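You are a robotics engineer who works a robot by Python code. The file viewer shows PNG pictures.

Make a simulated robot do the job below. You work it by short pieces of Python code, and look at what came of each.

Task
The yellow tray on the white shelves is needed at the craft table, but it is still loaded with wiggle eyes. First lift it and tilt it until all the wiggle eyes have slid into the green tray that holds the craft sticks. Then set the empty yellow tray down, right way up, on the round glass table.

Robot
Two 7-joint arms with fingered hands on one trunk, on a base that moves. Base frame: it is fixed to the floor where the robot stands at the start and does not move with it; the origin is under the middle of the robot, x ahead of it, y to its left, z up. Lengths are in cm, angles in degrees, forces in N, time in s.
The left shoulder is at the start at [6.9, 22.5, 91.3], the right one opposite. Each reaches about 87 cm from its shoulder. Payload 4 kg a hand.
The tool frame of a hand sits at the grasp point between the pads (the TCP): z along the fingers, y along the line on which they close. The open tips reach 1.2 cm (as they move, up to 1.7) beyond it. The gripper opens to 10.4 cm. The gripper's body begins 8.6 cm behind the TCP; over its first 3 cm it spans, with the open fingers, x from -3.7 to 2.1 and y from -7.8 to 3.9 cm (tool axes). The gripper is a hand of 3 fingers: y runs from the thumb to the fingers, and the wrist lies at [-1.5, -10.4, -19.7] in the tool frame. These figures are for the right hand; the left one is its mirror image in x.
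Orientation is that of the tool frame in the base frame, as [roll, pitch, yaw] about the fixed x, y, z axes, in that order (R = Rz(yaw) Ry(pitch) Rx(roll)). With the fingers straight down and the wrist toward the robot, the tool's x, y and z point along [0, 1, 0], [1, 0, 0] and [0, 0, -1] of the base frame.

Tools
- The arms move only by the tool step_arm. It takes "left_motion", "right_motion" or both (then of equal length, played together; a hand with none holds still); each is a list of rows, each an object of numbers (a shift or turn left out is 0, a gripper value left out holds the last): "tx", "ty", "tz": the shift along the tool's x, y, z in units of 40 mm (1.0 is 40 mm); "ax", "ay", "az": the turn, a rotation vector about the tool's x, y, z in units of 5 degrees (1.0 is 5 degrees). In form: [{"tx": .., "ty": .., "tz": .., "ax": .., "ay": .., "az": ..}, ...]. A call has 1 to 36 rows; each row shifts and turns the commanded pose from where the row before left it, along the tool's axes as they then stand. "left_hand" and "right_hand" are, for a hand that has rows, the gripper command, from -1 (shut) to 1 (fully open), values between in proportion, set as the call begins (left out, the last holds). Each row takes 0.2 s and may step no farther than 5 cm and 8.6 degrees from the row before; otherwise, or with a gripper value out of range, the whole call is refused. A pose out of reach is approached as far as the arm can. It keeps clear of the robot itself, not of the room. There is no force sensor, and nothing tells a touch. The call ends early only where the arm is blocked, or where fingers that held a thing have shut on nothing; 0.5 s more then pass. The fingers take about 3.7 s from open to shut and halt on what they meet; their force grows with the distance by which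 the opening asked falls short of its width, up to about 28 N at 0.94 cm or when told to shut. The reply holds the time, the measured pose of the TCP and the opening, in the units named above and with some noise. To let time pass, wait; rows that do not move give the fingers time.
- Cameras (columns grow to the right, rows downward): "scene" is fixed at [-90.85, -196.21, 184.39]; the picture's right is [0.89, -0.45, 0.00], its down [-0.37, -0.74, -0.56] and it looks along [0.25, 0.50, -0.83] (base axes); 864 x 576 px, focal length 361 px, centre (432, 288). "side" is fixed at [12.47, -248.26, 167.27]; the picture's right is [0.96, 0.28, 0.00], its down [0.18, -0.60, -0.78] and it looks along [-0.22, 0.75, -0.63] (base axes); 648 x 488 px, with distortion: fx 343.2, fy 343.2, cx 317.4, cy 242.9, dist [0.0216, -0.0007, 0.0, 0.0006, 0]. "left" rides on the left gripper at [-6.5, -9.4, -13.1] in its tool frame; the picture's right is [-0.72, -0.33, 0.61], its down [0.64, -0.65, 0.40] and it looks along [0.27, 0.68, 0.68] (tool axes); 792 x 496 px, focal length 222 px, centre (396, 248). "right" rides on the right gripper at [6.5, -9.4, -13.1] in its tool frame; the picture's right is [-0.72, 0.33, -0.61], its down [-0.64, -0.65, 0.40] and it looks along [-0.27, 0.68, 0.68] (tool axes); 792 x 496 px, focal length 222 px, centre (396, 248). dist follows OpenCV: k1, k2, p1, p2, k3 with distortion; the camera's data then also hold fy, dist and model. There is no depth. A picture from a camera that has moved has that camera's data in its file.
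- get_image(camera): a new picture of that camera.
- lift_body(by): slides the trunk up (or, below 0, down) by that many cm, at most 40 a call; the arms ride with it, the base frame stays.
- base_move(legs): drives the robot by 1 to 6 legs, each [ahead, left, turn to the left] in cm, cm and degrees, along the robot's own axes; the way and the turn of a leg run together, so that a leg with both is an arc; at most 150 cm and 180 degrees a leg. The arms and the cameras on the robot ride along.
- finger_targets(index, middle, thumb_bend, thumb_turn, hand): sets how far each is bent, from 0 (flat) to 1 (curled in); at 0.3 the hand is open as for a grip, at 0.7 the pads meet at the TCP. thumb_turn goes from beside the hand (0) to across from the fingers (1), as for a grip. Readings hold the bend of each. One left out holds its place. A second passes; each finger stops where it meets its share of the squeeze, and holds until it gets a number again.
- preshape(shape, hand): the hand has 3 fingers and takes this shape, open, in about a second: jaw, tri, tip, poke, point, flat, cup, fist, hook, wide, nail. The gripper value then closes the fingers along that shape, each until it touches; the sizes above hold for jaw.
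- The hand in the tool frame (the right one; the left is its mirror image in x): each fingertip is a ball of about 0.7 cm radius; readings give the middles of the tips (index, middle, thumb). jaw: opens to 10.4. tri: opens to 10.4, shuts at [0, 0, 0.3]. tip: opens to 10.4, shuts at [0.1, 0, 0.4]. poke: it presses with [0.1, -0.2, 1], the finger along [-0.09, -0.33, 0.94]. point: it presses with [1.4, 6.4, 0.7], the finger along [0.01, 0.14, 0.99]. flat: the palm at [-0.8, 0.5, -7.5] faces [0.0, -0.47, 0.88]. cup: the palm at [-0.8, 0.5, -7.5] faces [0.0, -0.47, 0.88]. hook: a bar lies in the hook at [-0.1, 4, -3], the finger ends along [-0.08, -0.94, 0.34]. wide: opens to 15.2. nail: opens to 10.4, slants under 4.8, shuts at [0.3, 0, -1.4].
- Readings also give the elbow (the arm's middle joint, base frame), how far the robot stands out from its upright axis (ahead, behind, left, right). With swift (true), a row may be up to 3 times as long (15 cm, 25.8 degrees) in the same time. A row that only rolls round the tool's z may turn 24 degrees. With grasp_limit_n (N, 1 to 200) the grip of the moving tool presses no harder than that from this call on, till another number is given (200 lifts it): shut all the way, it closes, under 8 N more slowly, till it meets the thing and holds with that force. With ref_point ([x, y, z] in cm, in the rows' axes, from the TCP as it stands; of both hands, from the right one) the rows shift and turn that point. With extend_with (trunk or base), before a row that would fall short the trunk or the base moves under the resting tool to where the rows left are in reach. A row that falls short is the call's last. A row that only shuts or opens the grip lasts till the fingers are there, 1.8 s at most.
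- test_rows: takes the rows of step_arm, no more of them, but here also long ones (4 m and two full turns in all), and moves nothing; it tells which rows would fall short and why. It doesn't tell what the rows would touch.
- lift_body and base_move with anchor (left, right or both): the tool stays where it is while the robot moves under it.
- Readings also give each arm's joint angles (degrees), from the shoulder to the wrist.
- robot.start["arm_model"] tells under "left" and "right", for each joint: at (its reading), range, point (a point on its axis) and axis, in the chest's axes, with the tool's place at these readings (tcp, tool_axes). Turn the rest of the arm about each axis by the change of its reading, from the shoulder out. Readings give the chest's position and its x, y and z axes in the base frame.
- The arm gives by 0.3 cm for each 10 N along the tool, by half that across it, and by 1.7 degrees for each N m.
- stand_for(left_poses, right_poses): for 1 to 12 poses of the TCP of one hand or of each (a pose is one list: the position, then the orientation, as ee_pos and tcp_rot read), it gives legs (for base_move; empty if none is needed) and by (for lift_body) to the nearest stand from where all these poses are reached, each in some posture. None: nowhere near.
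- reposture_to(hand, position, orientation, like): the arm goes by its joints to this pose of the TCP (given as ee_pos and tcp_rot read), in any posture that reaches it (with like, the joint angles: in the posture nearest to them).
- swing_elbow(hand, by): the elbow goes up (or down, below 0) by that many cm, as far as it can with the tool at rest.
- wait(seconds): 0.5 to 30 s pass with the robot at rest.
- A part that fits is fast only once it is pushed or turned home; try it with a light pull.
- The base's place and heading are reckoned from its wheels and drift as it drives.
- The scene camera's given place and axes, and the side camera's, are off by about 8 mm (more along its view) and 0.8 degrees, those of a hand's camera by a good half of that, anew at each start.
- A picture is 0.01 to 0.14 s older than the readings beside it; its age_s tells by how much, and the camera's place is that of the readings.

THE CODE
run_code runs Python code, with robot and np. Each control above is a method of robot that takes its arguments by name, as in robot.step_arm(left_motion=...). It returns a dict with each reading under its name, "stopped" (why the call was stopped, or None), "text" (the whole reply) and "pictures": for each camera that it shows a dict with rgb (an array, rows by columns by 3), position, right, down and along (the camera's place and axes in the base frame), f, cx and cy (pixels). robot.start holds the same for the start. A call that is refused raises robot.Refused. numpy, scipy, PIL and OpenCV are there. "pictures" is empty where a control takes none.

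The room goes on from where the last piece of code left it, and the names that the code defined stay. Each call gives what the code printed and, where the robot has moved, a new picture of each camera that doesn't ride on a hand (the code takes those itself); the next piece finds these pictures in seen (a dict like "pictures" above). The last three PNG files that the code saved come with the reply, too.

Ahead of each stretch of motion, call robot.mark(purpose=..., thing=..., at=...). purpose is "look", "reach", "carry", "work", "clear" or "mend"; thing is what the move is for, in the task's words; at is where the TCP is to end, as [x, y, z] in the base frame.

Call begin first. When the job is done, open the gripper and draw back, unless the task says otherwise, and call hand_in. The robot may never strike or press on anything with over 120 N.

Request:
begin()

```text
The code runs in /workdir/runs/start0.
time_s: 0.0
left_ee_pos: [41.36, 15.3, 59.36]
left_tcp_rot: [-179.8, 0.0, 90.0]
left_finger_gap: 10.37
left_shape: jaw
left_bend: [0.3, 0.3, 0.3, 0.97]
left_fingertips: [[-0.58, 5.75, 0.28], [1.09, 5.88, 0.46], [-0.14, -5.95, 0.26]]
left_joint angles: [-4.1, 8.9, -17.3, 140.2, -4.1, -98.5, 17.2]
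left_elbow: [7.33, 26.42, 59.2]
right_ee_pos: [47.0, -24.61, 64.5]
right_tcp_rot: [180.0, -0.1, 90.0]
right_finger_gap: 10.36
right_shape: jaw
right_bend: [0.3, 0.3, 0.3, 0.97]
right_fingertips: [[0.57, 5.75, 0.26], [-1.06, 5.92, 0.45], [0.02, -5.84, 0.21]]
right_joint angles: [7.7, 26.4, -0.7, 134.6, 21.6, -101.4, 20.7]
right_elbow: [14.22, -36.64, 63.21]
trunk travel left (down, up): [-32.8, 61.2]
robot x, y, heading: [-0.28, -0.21, 0.2]
stands out: [54.6, 33.3, 32.8, 43.6]
chest position: [0.16, -0.16, 91.21]
chest axes: [[1.0, 0.0, -0.0015], [0.0, 1.0, 0.0005], [0.0015, -0.0005, 1.0]]
at 0 s; pictures: scene, side
```

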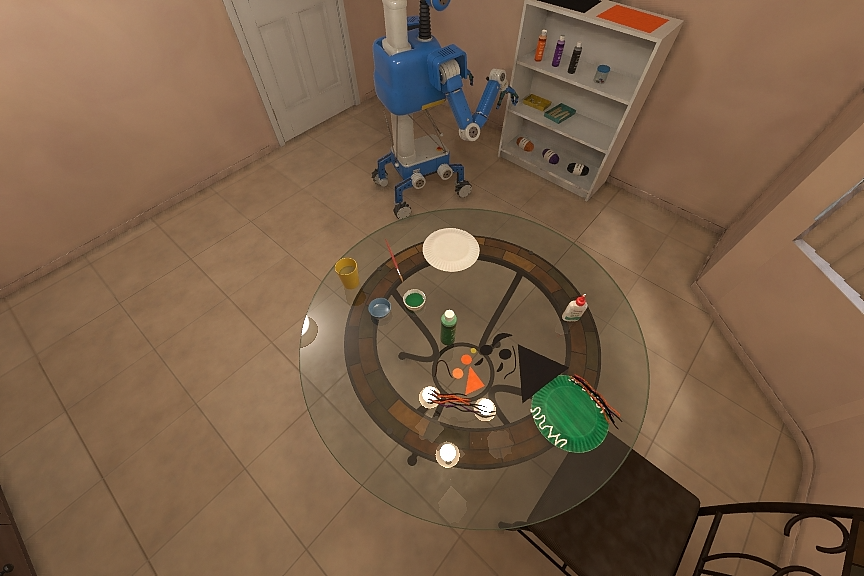

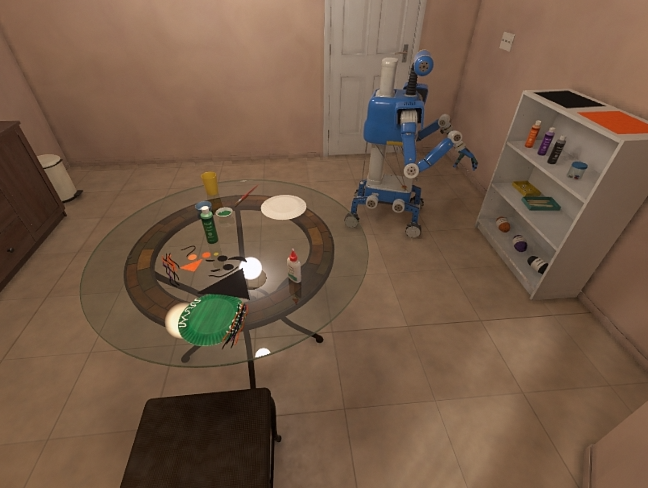

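```python
import cv2, json
from PIL import Image
print(robot.start.keys())
print(robot.start['text'])
print(json.dumps(robot.start['arm_model'],default=lambda x:np.array(x).tolist()))
P={}
for c in ['scene','side','left','right']:
    r=robot.get_image(camera=c)
    P[c]=r['pictures'][c]
    print(c,{k:v for k,v in P[c].items() if k!='rgb'})
def crop(p,x0,y0,x1,y1,s,name):
    im=p['rgb'][y0:y1,x0:x1]
    im=cv2.resize(im,None,fx=s,fy=s,interpolation=cv2.INTER_CUBIC)
    Image.fromarray(im).save(name)
Image.fromarray(P['left']['rgb']).resize((1584,992),Image.LANCZOS).save('l.png')
Image.fromarray(P['right']['rgb']).resize((1584,992),Image.LANCZOS).save('r.png')
crop(P['scene'],490,60,620,160,9,'s.png')
```

```text
dict_keys(['stopped', 'text', 'time_s', 'left_ee_pos', 'left_tcp_rot', 'left_finger_gap', 'left_shape', 'left_bend', 'left_fingertips', 'left_joint angles', 'left_elbow', 'right_ee_pos', 'right_tcp_rot', 'right_finger_gap', 'right_shape', 'right_bend', 'right_fingertips', 'right_joint angles', 'right_elbow', 'trunk travel left (down, up)', 'robot x, y, heading', 'stands out', 'chest position', 'chest axes', 'pictures', 'arm_model'])
time_s: 0.0
left_ee_pos: [41.36, 15.3, 59.36]
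left_tcp_rot: [-179.8, 0.0, 90.0]
left_finger_gap: 10.37
left_shape: jaw
left_bend: [0.3, 0.3, 0.3, 0.97]
left_fingertips: [[-0.58, 5.75, 0.28], [1.09, 5.88, 0.46], [-0.14, -5.95, 0.26]]
left_joint angles: [-4.1, 8.9, -17.3, 140.2, -4.1, -98.5, 17.2]
left_elbow: [7.33, 26.42, 59.2]
right_ee_pos: [47.0, -24.61, 64.5]
right_tcp_rot: [180.0, -0.1, 90.0]
right_finger_gap: 10.36
right_shape: jaw
right_bend: [0.3, 0.3, 0.3, 0.97]
right_fingertips: [[0.57, 5.75, 0.26], [-1.06, 5.92, 0.45], [0.02, -5.84, 0.21]]
right_joint angles: [7.7, 26.4, -0.7, 134.6, 21.6, -101.4, 20.7]
right_elbow: [14.22, -36.64, 63.21]
trunk travel left (down, up): [-32.8, 61.2]
robot x, y, heading: [-0.28, -0.21, 0.2]
stands out: [54.6, 33.3, 32.8, 43.6]
chest position: [0.16, -0.16, 91.21]
chest axes: [[1.0, 0.0, -0.0015], [0.0, 1.0, 0.0005], [0.0015, -0.0005, 1.0]]
{"left": {"at": [-4.06, 8.9, -17.27, 140.19, -4.07, -98.45, 17.25], "range": [[-66.0, 170.0], [-23.0, 147.0], [-147.0, 147.0], [2.0, 144.0], [-164.0, 164.0], [-115.0, 115.0], [-172.0, 172.0]], "point": [[6.86, 15.55, 0.09], [6.72, 22.54, 0.09], [6.06, 24.02, -9.37], [7.39, 26.64, -31.78], [16.27, 23.3, -26.89], [30.73, 16.93, -11.93], [34.05, 16.93, -16.32]], "axis": [[0.0004, -0.9555, -0.295], [0.9976, 0.0209, -0.0662], [0.0686, -0.1536, 0.9858], [-0.2862, -0.9496, -0.128], [-0.6646, 0.293, -0.6873], [-0.2364, -0.9551, -0.1785], [-0.6034, 0.0004, 0.7974]], "slides": [false, false, false, false, false, false, false], "tcp": [41.21, 15.41, -31.63], "tool_axes": [[0.0, 1.0, -0.0004], [1.0, 0.0, 0.002], [0.002, -0.0004, -1.0]]}, "right": {"at": [7.69, 26.41, -0.75, 134.62, 21.57, -101.41, 20.71], "range": [[-66.0, 170.0], [-23.0, 147.0], [-147.0, 147.0], [2.0, 144.0], [-164.0, 164.0], [-115.0, 115.0], [-172.0, 172.0]], "point": [[6.86, -15.45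, 0.1], [7.14, -22.45, 0.13], [8.42, -26.7, -8.39], [14.38, -36.46, -27.88], [23.02, -33.74, -22.23], [36.33, -26.18, -6.77], [39.65, -26.18, -11.15]], "axis": [[-0.0004, -0.9552, 0.296], [-0.9908, -0.0396, -0.1293], [0.1334, -0.4425, -0.8868], [-0.0092, -0.8953, 0.4454], [0.6116, 0.3474, 0.7108], [0.2824, -0.9351, 0.214], [0.6034, -0.0003, -0.7974]], "slides": [false, false, false, false, false, false, false], "tcp": [46.81, -24.68, -26.47], "tool_axes": [[-0.0004, 1.0, -0.0007], [1.0, 0.0004, 0.002], [0.002, -0.0007, -1.0]]}}
scene {'position': array([ -90.85, -196.21,  184.39]), 'right': array([ 0.8932, -0.4496,  0.    ]), 'down': array([-0.3711, -0.7374, -0.5644]), 'along': array([ 0.2537,  0.5041, -0.8255]), 'f': 360.9, 'cx': 432.0, 'cy': 288.0, 'age_s': 0.066}
side {'position': array([  12.47, -248.26,  167.27]), 'right': array([0.9595, 0.2817, 0.    ]), 'down': array([ 0.1769, -0.6023, -0.7784]), 'along': array([-0.2193,  0.7469, -0.6277]), 'f': 343.2, 'cx': 317.4, 'cy': 242.9, 'fy': 343.2, 'dist': array([ 0.0216, -0.0007,  0.    ,  0.0006,  0.    ]), 'model': 'radial', 'age_s': 0.095}
left {'position': array([32.04,  8.74, 72.42]), 'right': array([-0.3262, -0.7185, -0.6143]), 'down': array([-0.6533,  0.641 , -0.4028]), 'along': array([ 0.6832,  0.2699, -0.6785]), 'f': 222.1, 'cx': 396.0, 'cy': 248.0, 'age_s': 0.025}
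right {'position': array([ 37.63, -18.24,  77.49]), 'right': array([ 0.3273, -0.7195,  0.6125]), 'down': array([-0.6541, -0.6403, -0.4026]), 'along': array([ 0.6818, -0.269 , -0.6802]), 'f': 222.1, 'cx': 396.0, 'cy': 248.0, 'age_s': 0.026}
at 0 s; pictures: l.png, r.png, s.png
```

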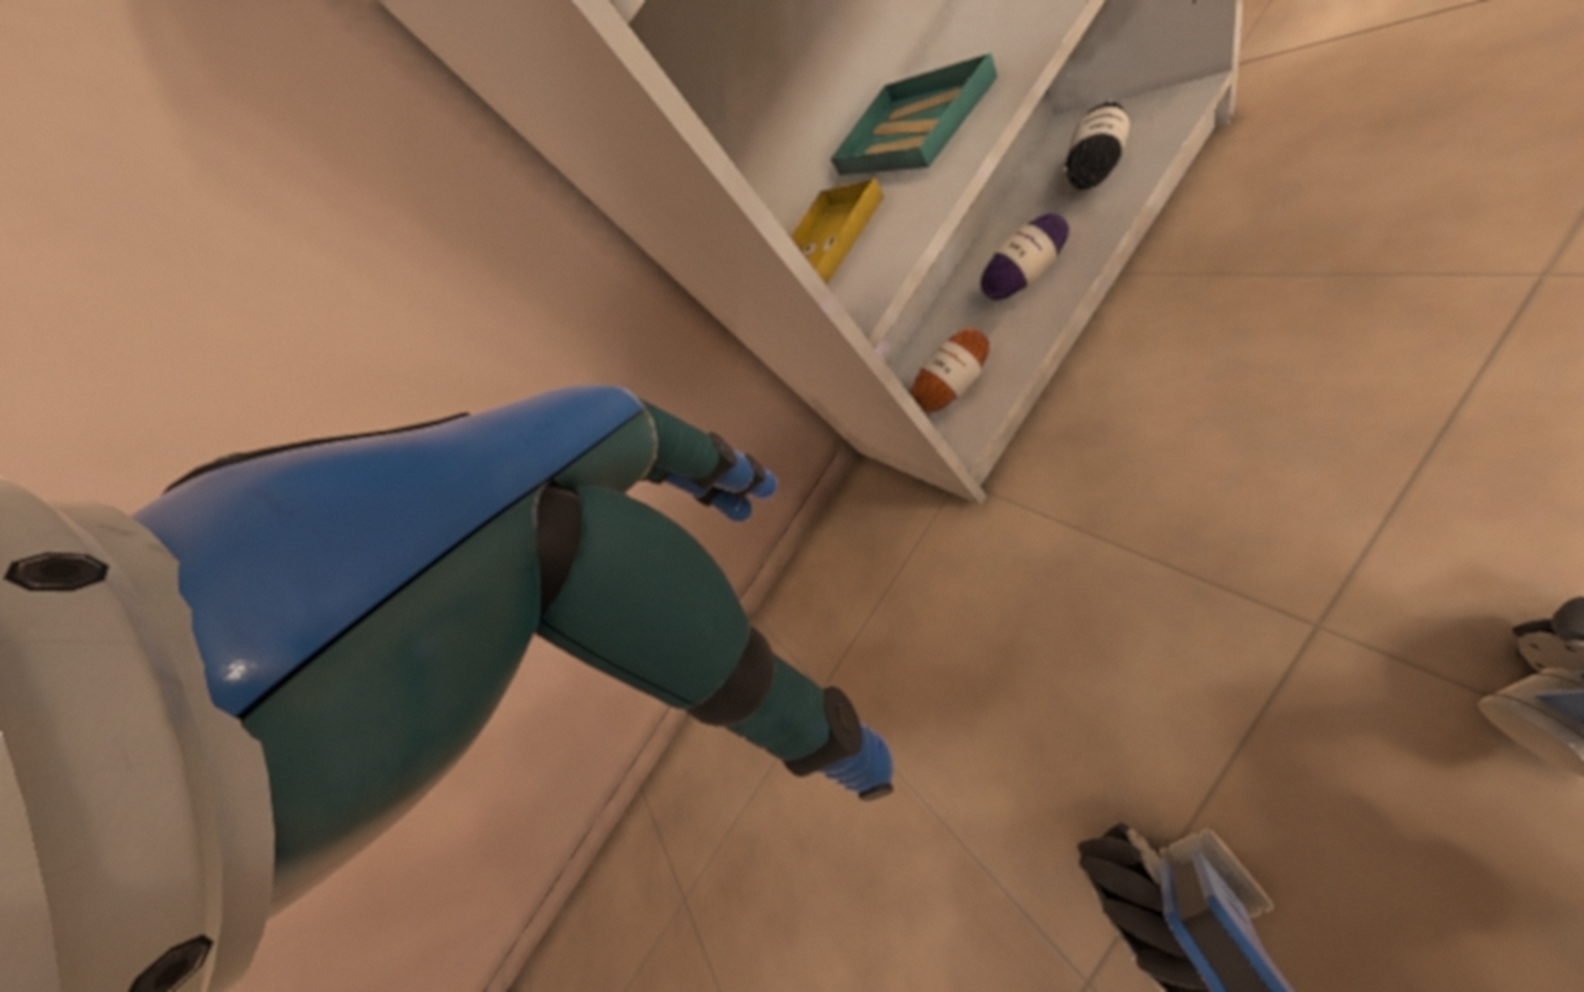

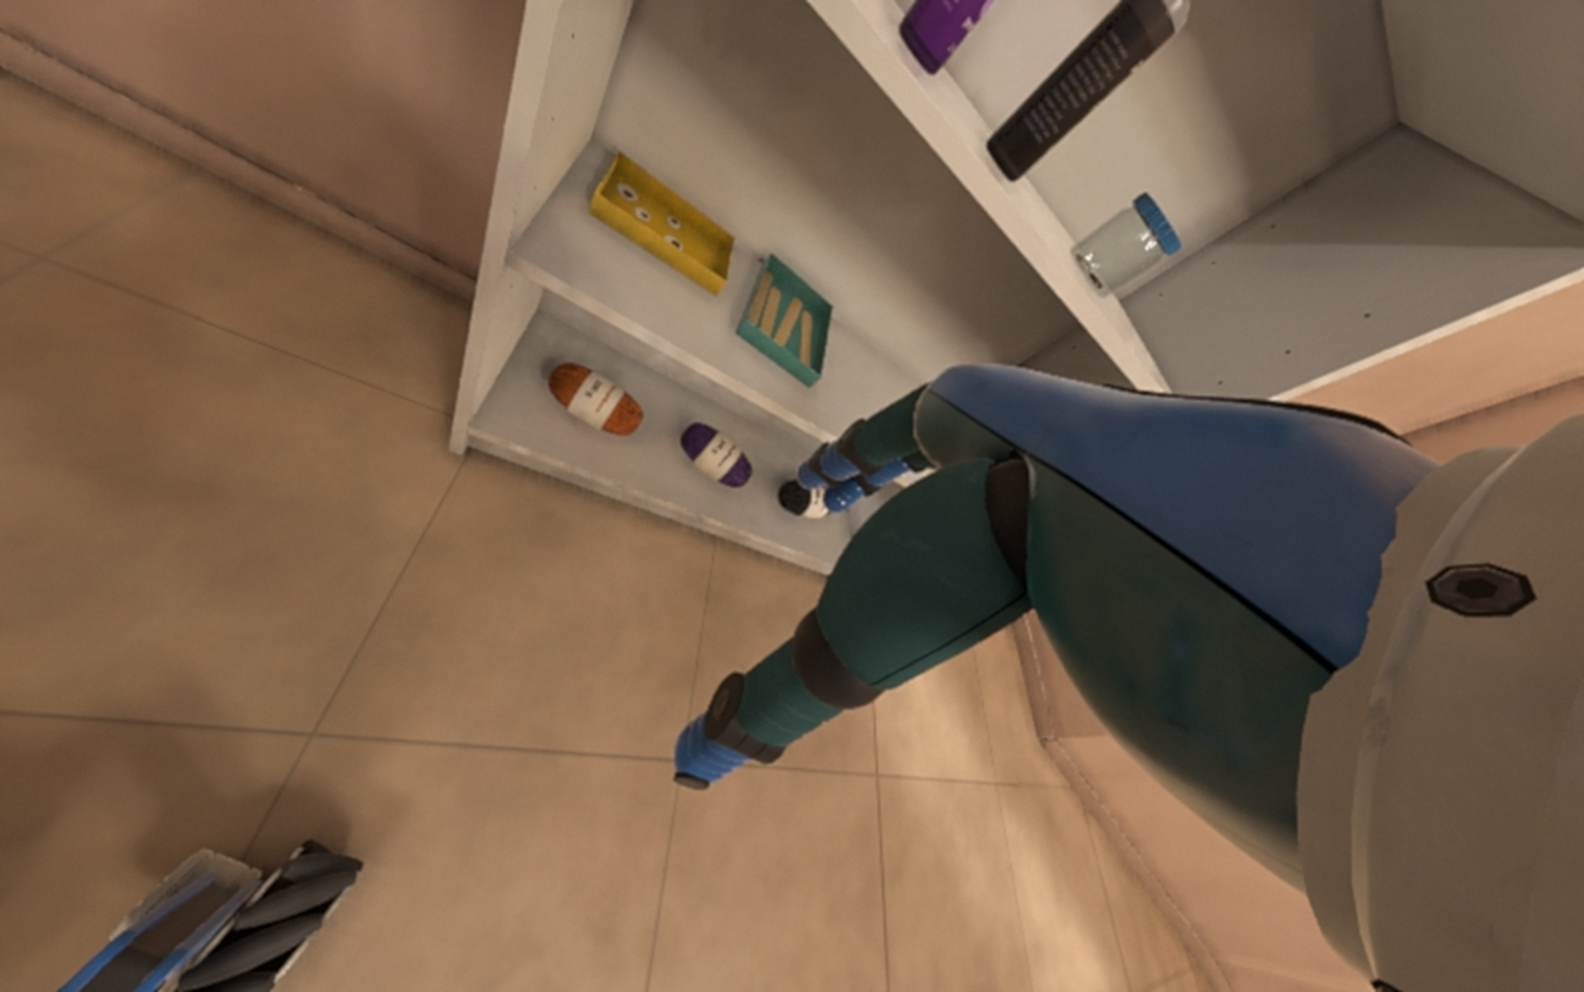

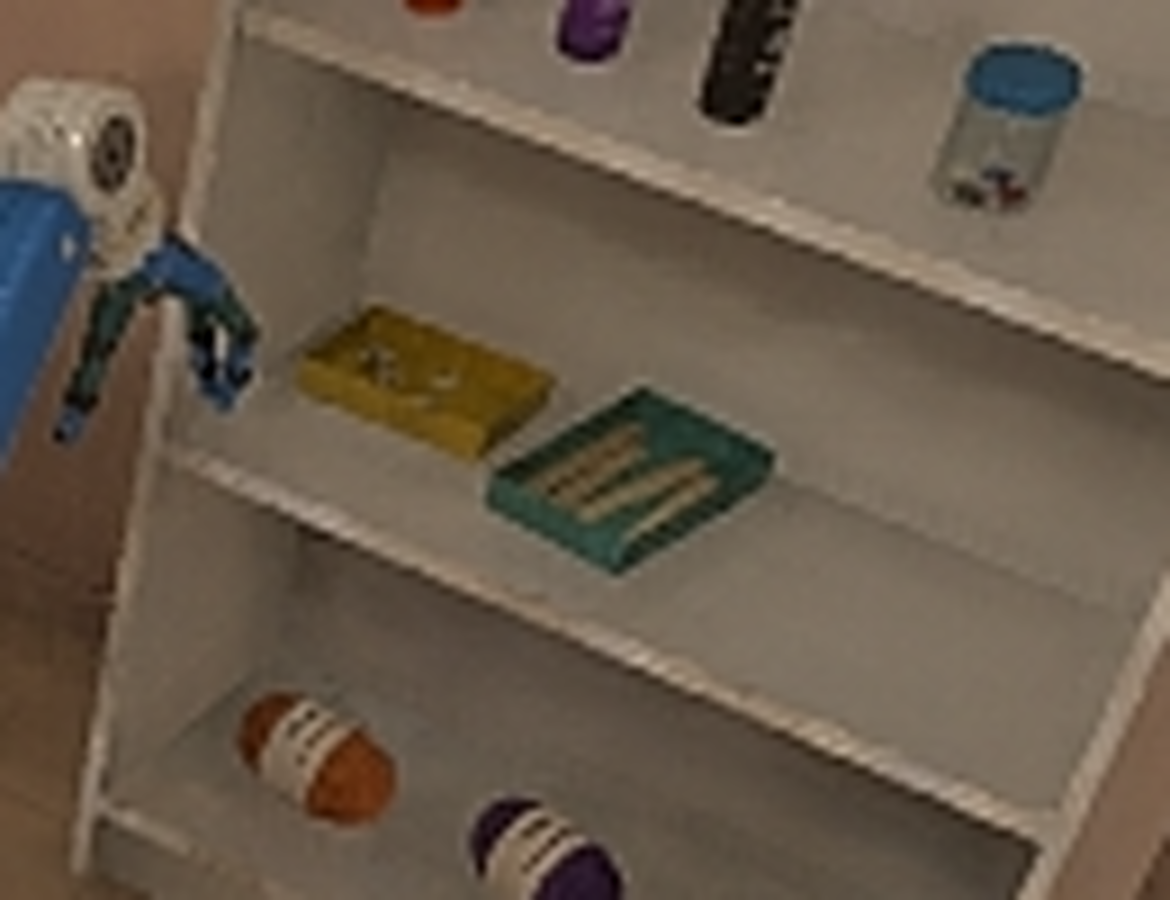

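```python
def grab(c,n=6):
    ims=[];ps=[]
    for i in range(n):
        p=robot.get_image(camera=c)['pictures'][c]
        ims.append(p['rgb'].astype(np.float32));ps.append(p)
    q=dict(ps[-1]); q['rgb']=np.clip(np.mean(ims,0)+.5,0,255).astype(np.uint8)
    for k in ['position','right','down','along']:
        q[k]=np.mean([p[k] for p in ps],0)
    return q
def crop(p,x0,y0,x1,y1,s,name,pts=None,grid=10,gain=1.0):
    im=p['rgb'][y0:y1,x0:x1]
    im=np.clip(im.astype(np.float32)*gain,0,255).astype(np.uint8)
    im=cv2.resize(im,None,fx=s,fy=s,interpolation=cv2.INTER_CUBIC).copy()
    # pixel coordinate u (continuous, pixel centre at +0.5) -> (u-x0)*s
    if grid:
        for u in range((x0//grid+1)*grid,x1,grid):
            X=int((u-x0)*s); cv2.line(im,(X,0),(X,8),(0,255,255),1); cv2.putText(im,str(u),(X-12,20),0,0.4,(0,255,255),1)
        for v in range((y0//grid+1)*grid,y1,grid):
            Y=int((v-y0)*s); cv2.line(im,(0,Y),(8,Y),(0,255,255),1); cv2.putText(im,str(v),(10,Y+4),0,0.4,(0,255,255),1)
    if pts is not None:
        for u,v in pts:
            cv2.circle(im,(int(round((u-x0)*s)),int(round((v-y0)*s))),3,(255,0,0),-1)
    Image.fromarray(im).save(name)
    return im
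P0={c:grab(c) for c in ['scene','side','left','right']}
crop(P0['right'],280,65,430,205,8,'r.png',gain=1.4)
crop(P0['left'],380,15,520,155,8,'l.png',gain=1.4)
crop(P0['side'],490,160,590,235,12,'s.png',gain=1.6)
```

```text
at 0 s; pictures: r.png, l.png, s.png
```

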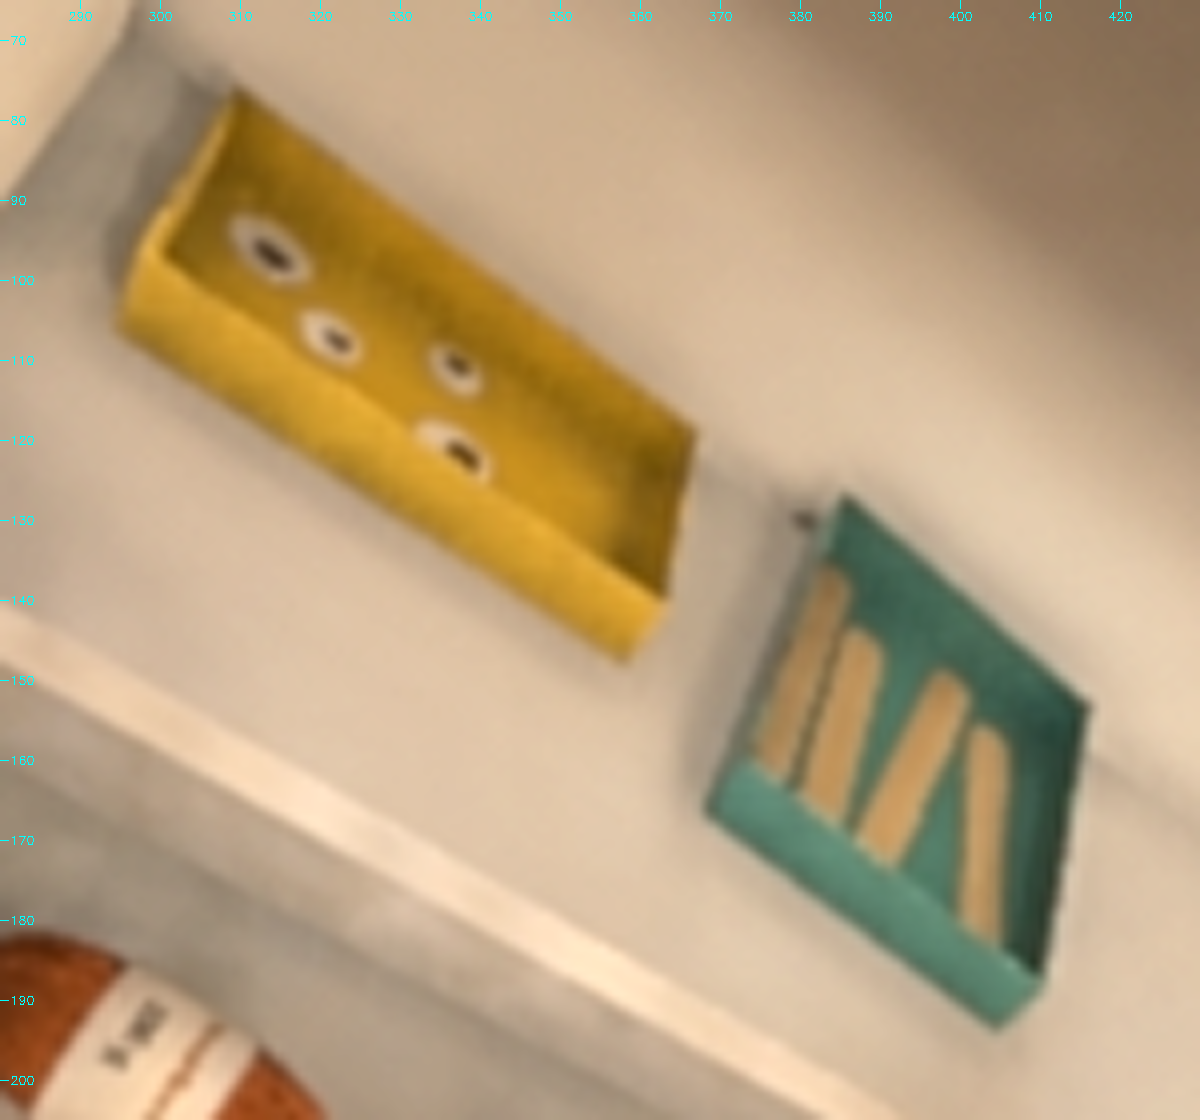

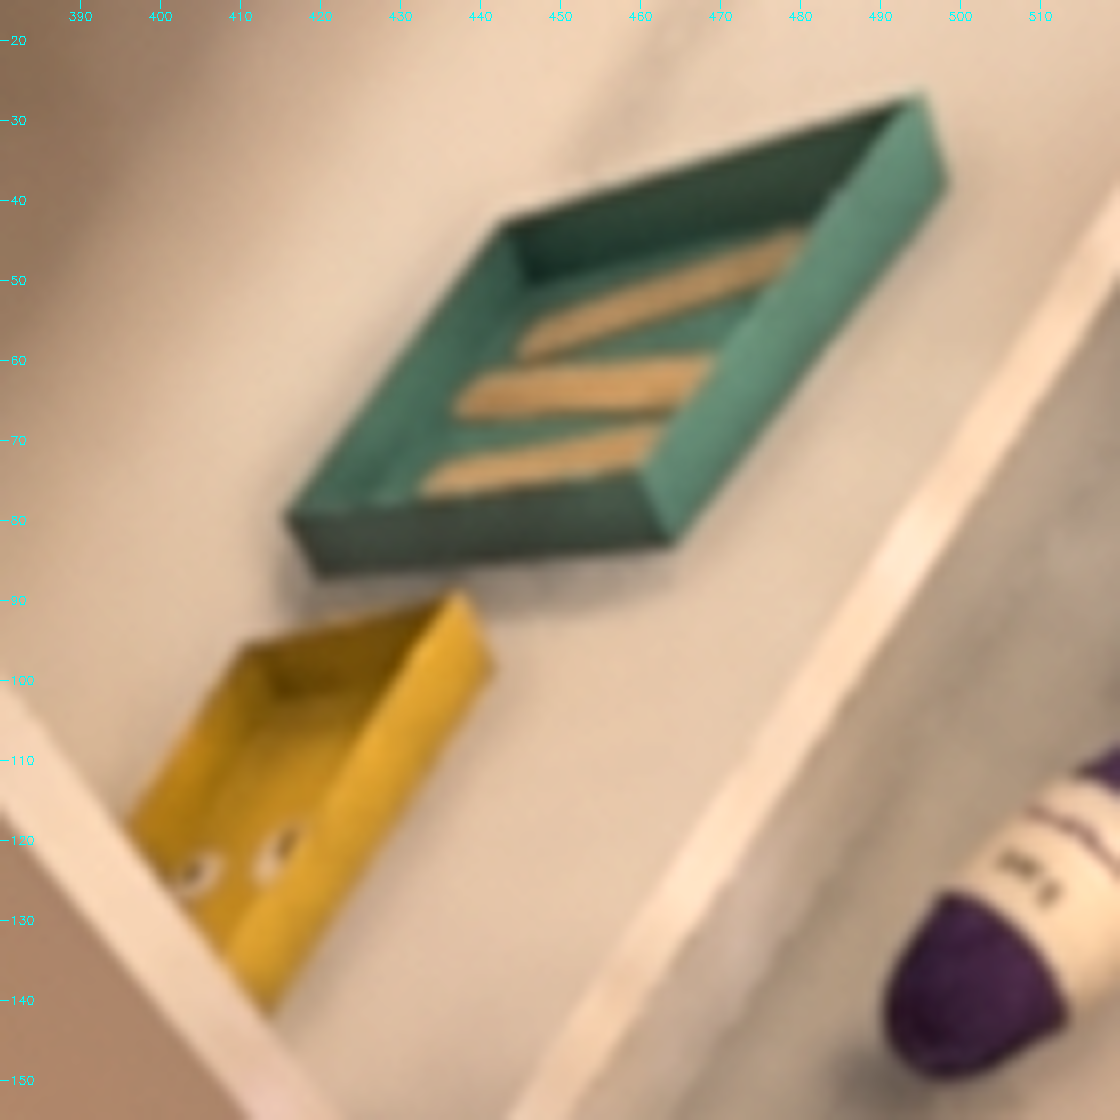

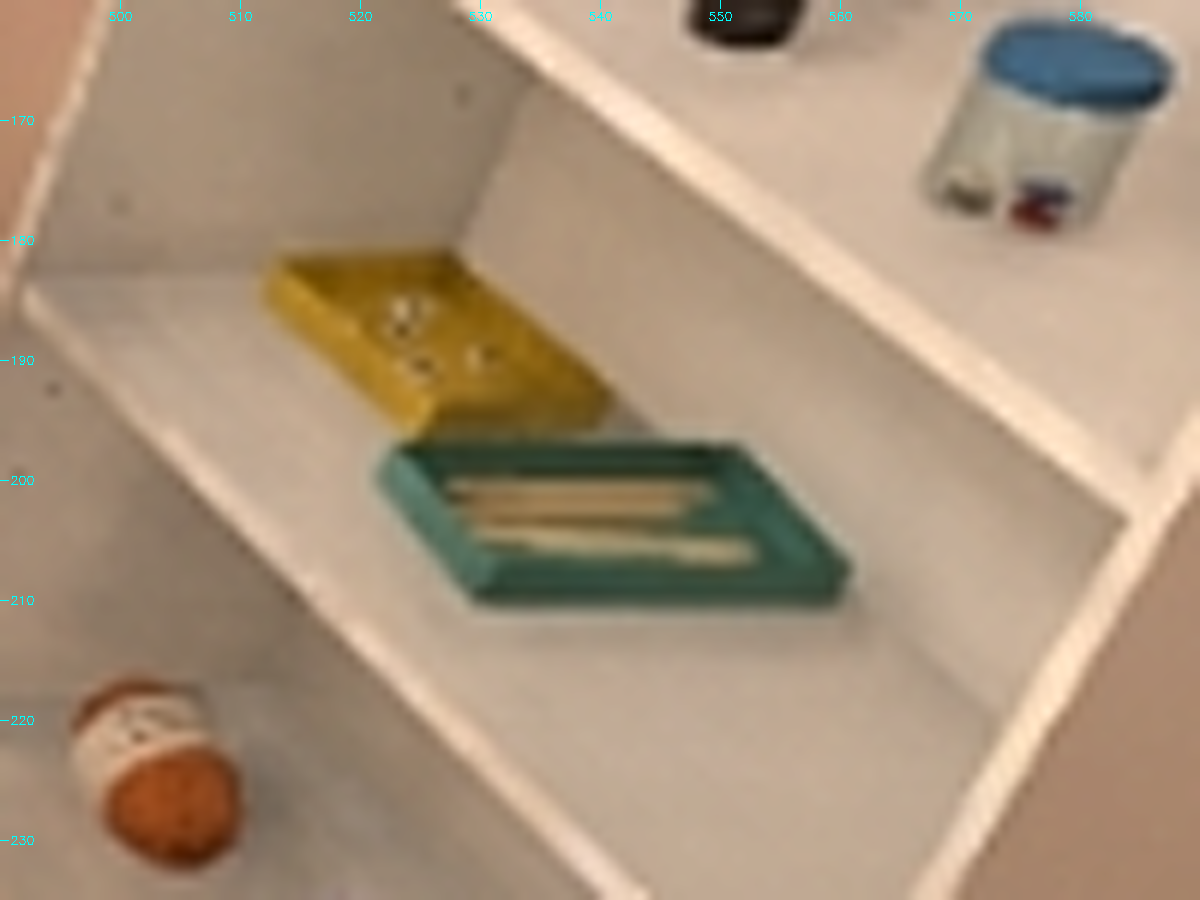

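```python
from scipy.optimize import least_squares
from scipy.spatial.transform import Rotation as Rot
np.set_printoptions(precision=2,suppress=True,linewidth=160)
def proj(p,X):
    X=np.atleast_2d(np.array(X,float))-p['position']
    z=X@p['along']; x=X@p['right']/z; y=X@p['down']/z
    if 'dist' in p:
        k1,k2,p1,p2,k3=p['dist']; r2=x*x+y*y; f=1+k1*r2+k2*r2**2+k3*r2**3
        x,y=x*f+2*p1*x*y+p2*(r2+2*x*x), y*f+p1*(r2+2*y*y)+2*p2*x*y
    return np.stack([p['cx']+p['f']*x,p['cy']+p.get('fy',p['f'])*y],1)
def ray(p,uv):
    x=(uv[0]-p['cx'])/p['f']; y=(uv[1]-p['cy'])/p.get('fy',p['f'])
    if 'dist' in p:
        x,y=cv2.undistortPoints(np.array([[[x,y]]],float),np.eye(3),np.array(p['dist']))[0,0]
    d=p['along']+x*p['right']+y*p['down']; return p['position'],d/np.linalg.norm(d)
def onz(p,uv,z):
    o,d=ray(p,uv); return o+d*(z-o[2])/d[2]
def onx(p,uv,x):
    o,d=ray(p,uv); return o+d*(x-o[0])/d[0]
def tri(obs):
    A=np.zeros((3,3));b=np.zeros(3)
    for p,uv in obs:
        o,d=ray(p,uv); M=np.eye(3)-np.outer(d,d); A+=M;b+=M@o
    X=np.linalg.solve(A,b)
    r=least_squares(lambda X:np.concatenate([(proj(p,X)[0]-uv)/p['f']*222 for p,uv in obs]),X)
    return r.x, r.fun
R_=lambda x,y:(P0['right'],np.array([280+x/8,65+y/8]))
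L_=lambda x,y:(P0['left'],np.array([380+x/8,15+y/8]))
S_=lambda x,y:(P0['side'],np.array([490+x/12,160+y/12]))
C_=lambda x,y:(P0['scene'],np.array([490+x/9,60+y/9]))
pts={
'Y_far_left_top':[R_(236,85),S_(455,250),C_(378,305)],
'Y_far_right_top':[R_(700,430),L_(243,645),S_(618,392),C_(558,372)],
'Y_near_right_top':[R_(668,600),L_(461,590),S_(430,400),C_(485,428)],
'Y_near_right_bot':[R_(626,667),L_(498,665),S_(413,437),C_(477,462)],
'Y_near_left_top':[R_(148,238),S_(272,257),C_(301,355)],
'Y_near_left_bot':[R_(113,328),S_(260,297),C_(296,388)],
'G_far_left_top':[R_(843,490),L_(283,517),S_(742,440),C_(645,385)],
'G_far_right_top':[R_(1094,706),L_(500,220),S_(855,568),C_(779,452)],
'G_near_right_top':[R_(1044,985),L_(922,90),S_(490,568),C_(622,543)],
'G_near_right_bot':[R_(998,1033),L_(951,183),S_(473,605),C_(615,577)],
'G_near_left_top':[R_(742,757),L_(637,468),S_(395,442),C_(492,477)],
'G_near_left_bot':[R_(703,815),L_(675,547),S_(376,480),C_(485,512)],
'eye3':[R_(457,365),L_(192,873)],'eye4':[R_(462,457),L_(288,845)],
}
for k,o in pts.items():
    X,f=tri(o); print(k,X,f)
    if len(o)==4: print('    hands only',*tri(o[:2]))
crop(P0['scene'],480,0,700,215,5,'s.png',gain=1.5,grid=20)
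crop(P0['side'],460,75,648,315,5,'s2.png',gain=1.5,grid=20)
```

```text
Y_far_left_top [95.63  9.51 44.45] [ 0.11 -0.26 -0.29  0.09  0.18  1.2 ]
Y_far_right_top [103.04  -5.38  43.99] [-0.56 -1.16  1.06 -0.29  0.89  0.29  0.43  1.46]
    hands only [104.28  -5.44  43.46] [ 0.39 -0.61  0.67  0.36]
Y_near_right_top [92.7  -9.46 44.29] [-0.67 -0.69  0.6  -0.34  1.01  0.15  0.44  1.24]
    hands only [93.47 -9.57 43.91] [ 0.16 -0.26  0.26  0.15]
Y_near_right_bot [92.82 -9.5  41.44] [-0.51 -1.34  1.19 -0.16  1.02  0.5   0.46  1.28]
    hands only [93.79 -9.63 40.91] [ 0.47 -0.8   0.8   0.46]
Y_near_left_top [84.92  5.12 45.42] [-0.01 -0.07 -0.05 -0.49  0.34  0.86]
Y_near_left_bot [85.1   5.27 42.36] [ 0.06 -0.17 -0.23 -0.26  0.19  1.06]
G_far_left_top [108.02  -9.93  44.07] [-0.43 -1.19  0.93 -0.24  0.49  0.46  0.34  1.34]
    hands only [109.26 -10.08  43.56] [ 0.39 -0.62  0.65  0.35]
G_far_right_top [111.27 -22.35  44.05] [-1.02 -1.44  1.08 -0.47  0.89  0.31  0.28  1.3 ]
    hands only [113.48 -23.    43.22] [ 0.39 -0.62  0.59  0.32]
G_near_right_top [ 92.99 -26.86  44.09] [-0.84 -1.13  0.85 -0.21  1.01 -0.11  0.7   1.09]
    hands only [ 94.06 -27.37  43.58] [ 0.32 -0.55  0.46  0.27]
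G_near_right_bot [ 93.03 -26.99  41.4 ] [-0.78 -1.43  1.04 -0.17  0.93  0.21  0.58  1.07]
    hands only [ 94.21 -27.56  40.77] [ 0.44 -0.79  0.65  0.39]
G_near_left_top [ 89.9  -14.5   44.02] [-0.27 -1.06  0.93  0.03  0.67  0.1   0.58  0.87]
    hands only [ 90.48 -14.65  43.73] [ 0.41 -0.71  0.67  0.39]
G_near_left_bot [ 89.97 -14.63  41.32] [-0.39 -1.2   1.06 -0.01  0.81  0.33  0.57  0.77]
    hands only [ 90.71 -14.82  40.91] [ 0.45 -0.78  0.73  0.43]
eye3 [99.07  1.28 41.3 ] [ 0.51 -0.83  0.94  0.52]
eye4 [95.36 -1.37 41.18] [ 0.48 -0.79  0.87  0.49]
at 0 s; pictures: s.png, s2.png
```

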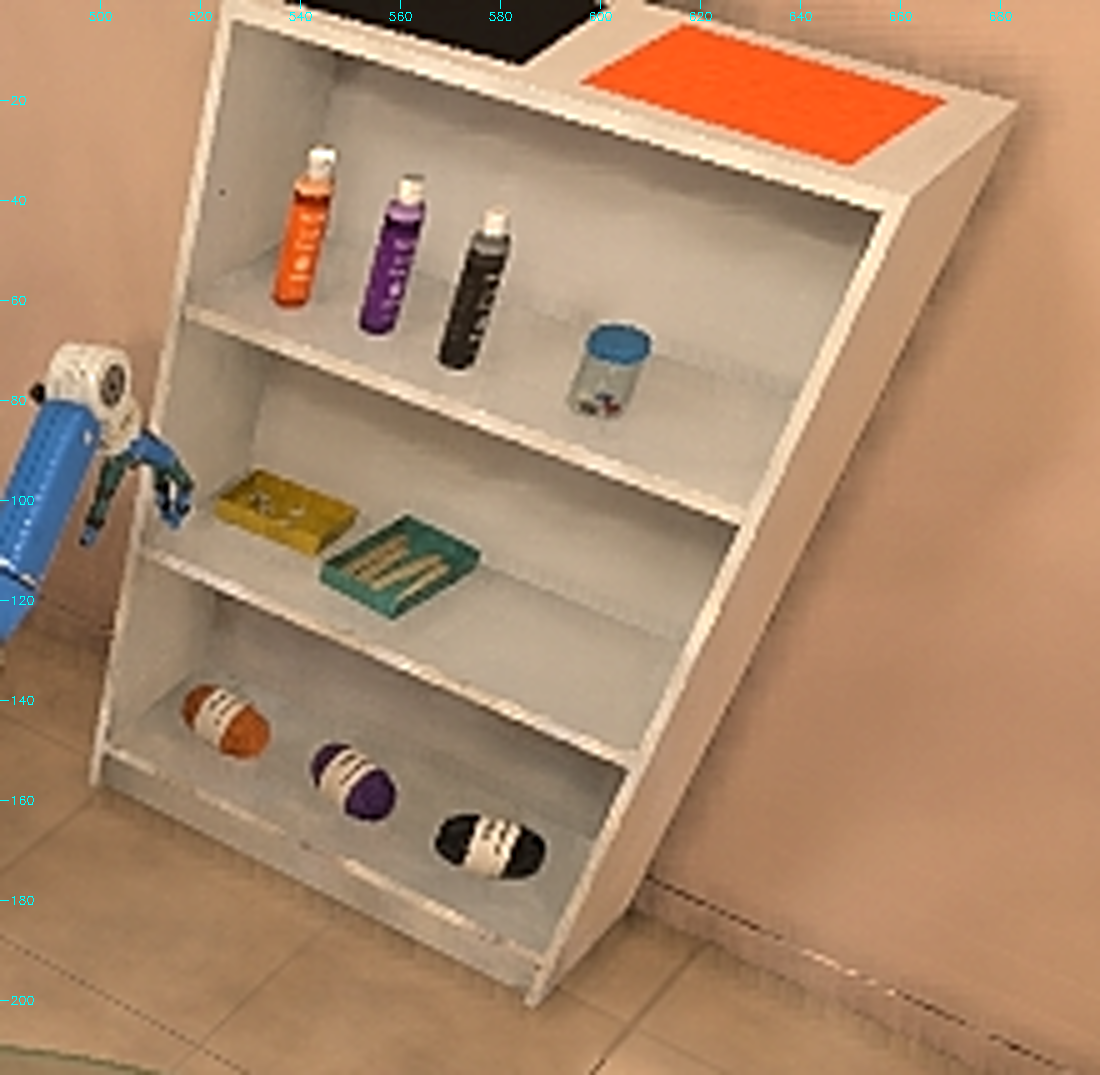

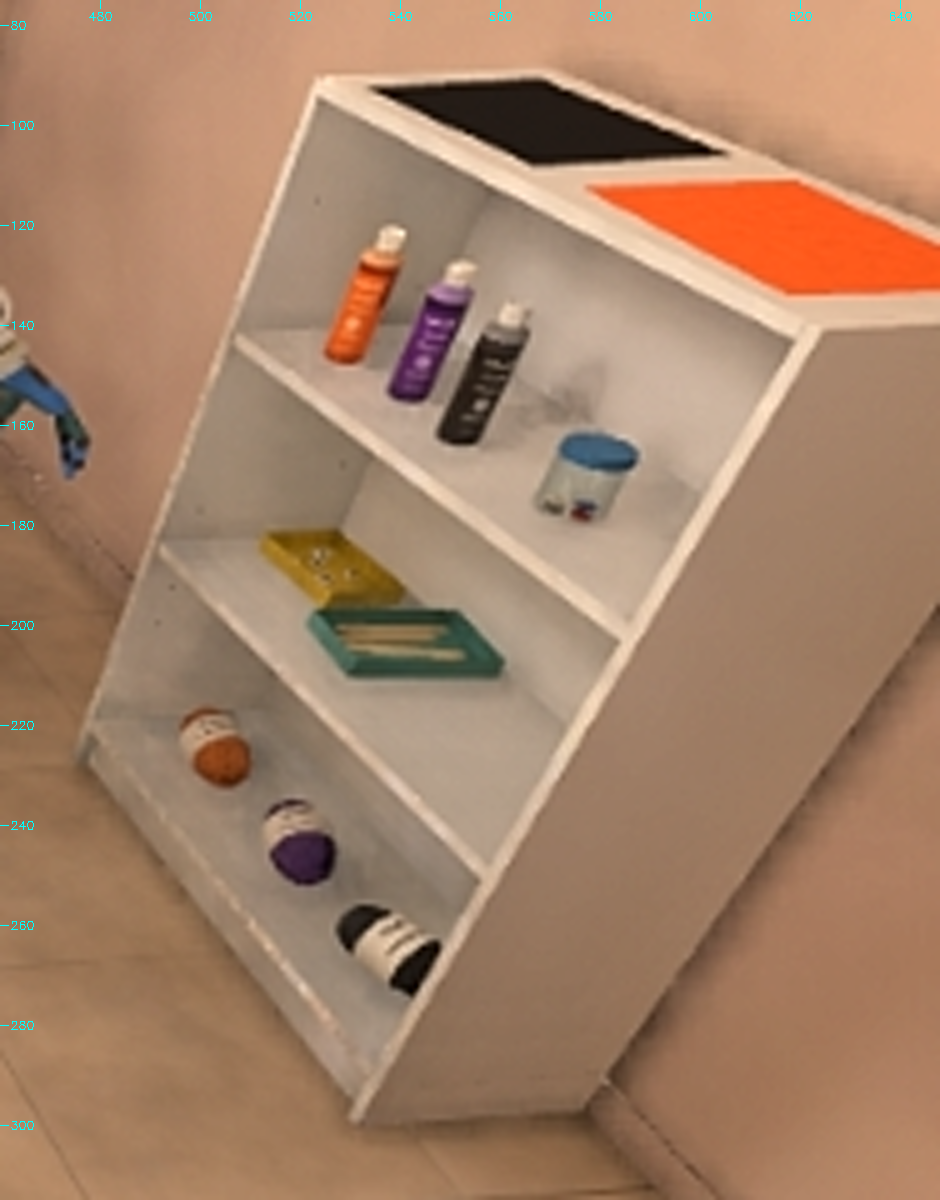

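```python
crop(P0['right'],200,0,460,300,4,'r.png',gain=1.4,grid=20)
crop(P0['left'],380,0,660,270,4,'l.png',gain=1.4,grid=20)
crop(P0['right'],380,0,792,240,3,'r2.png',gain=1.4,grid=20)
```

```text
at 0 s; pictures: r.png, l.png, r2.png
```

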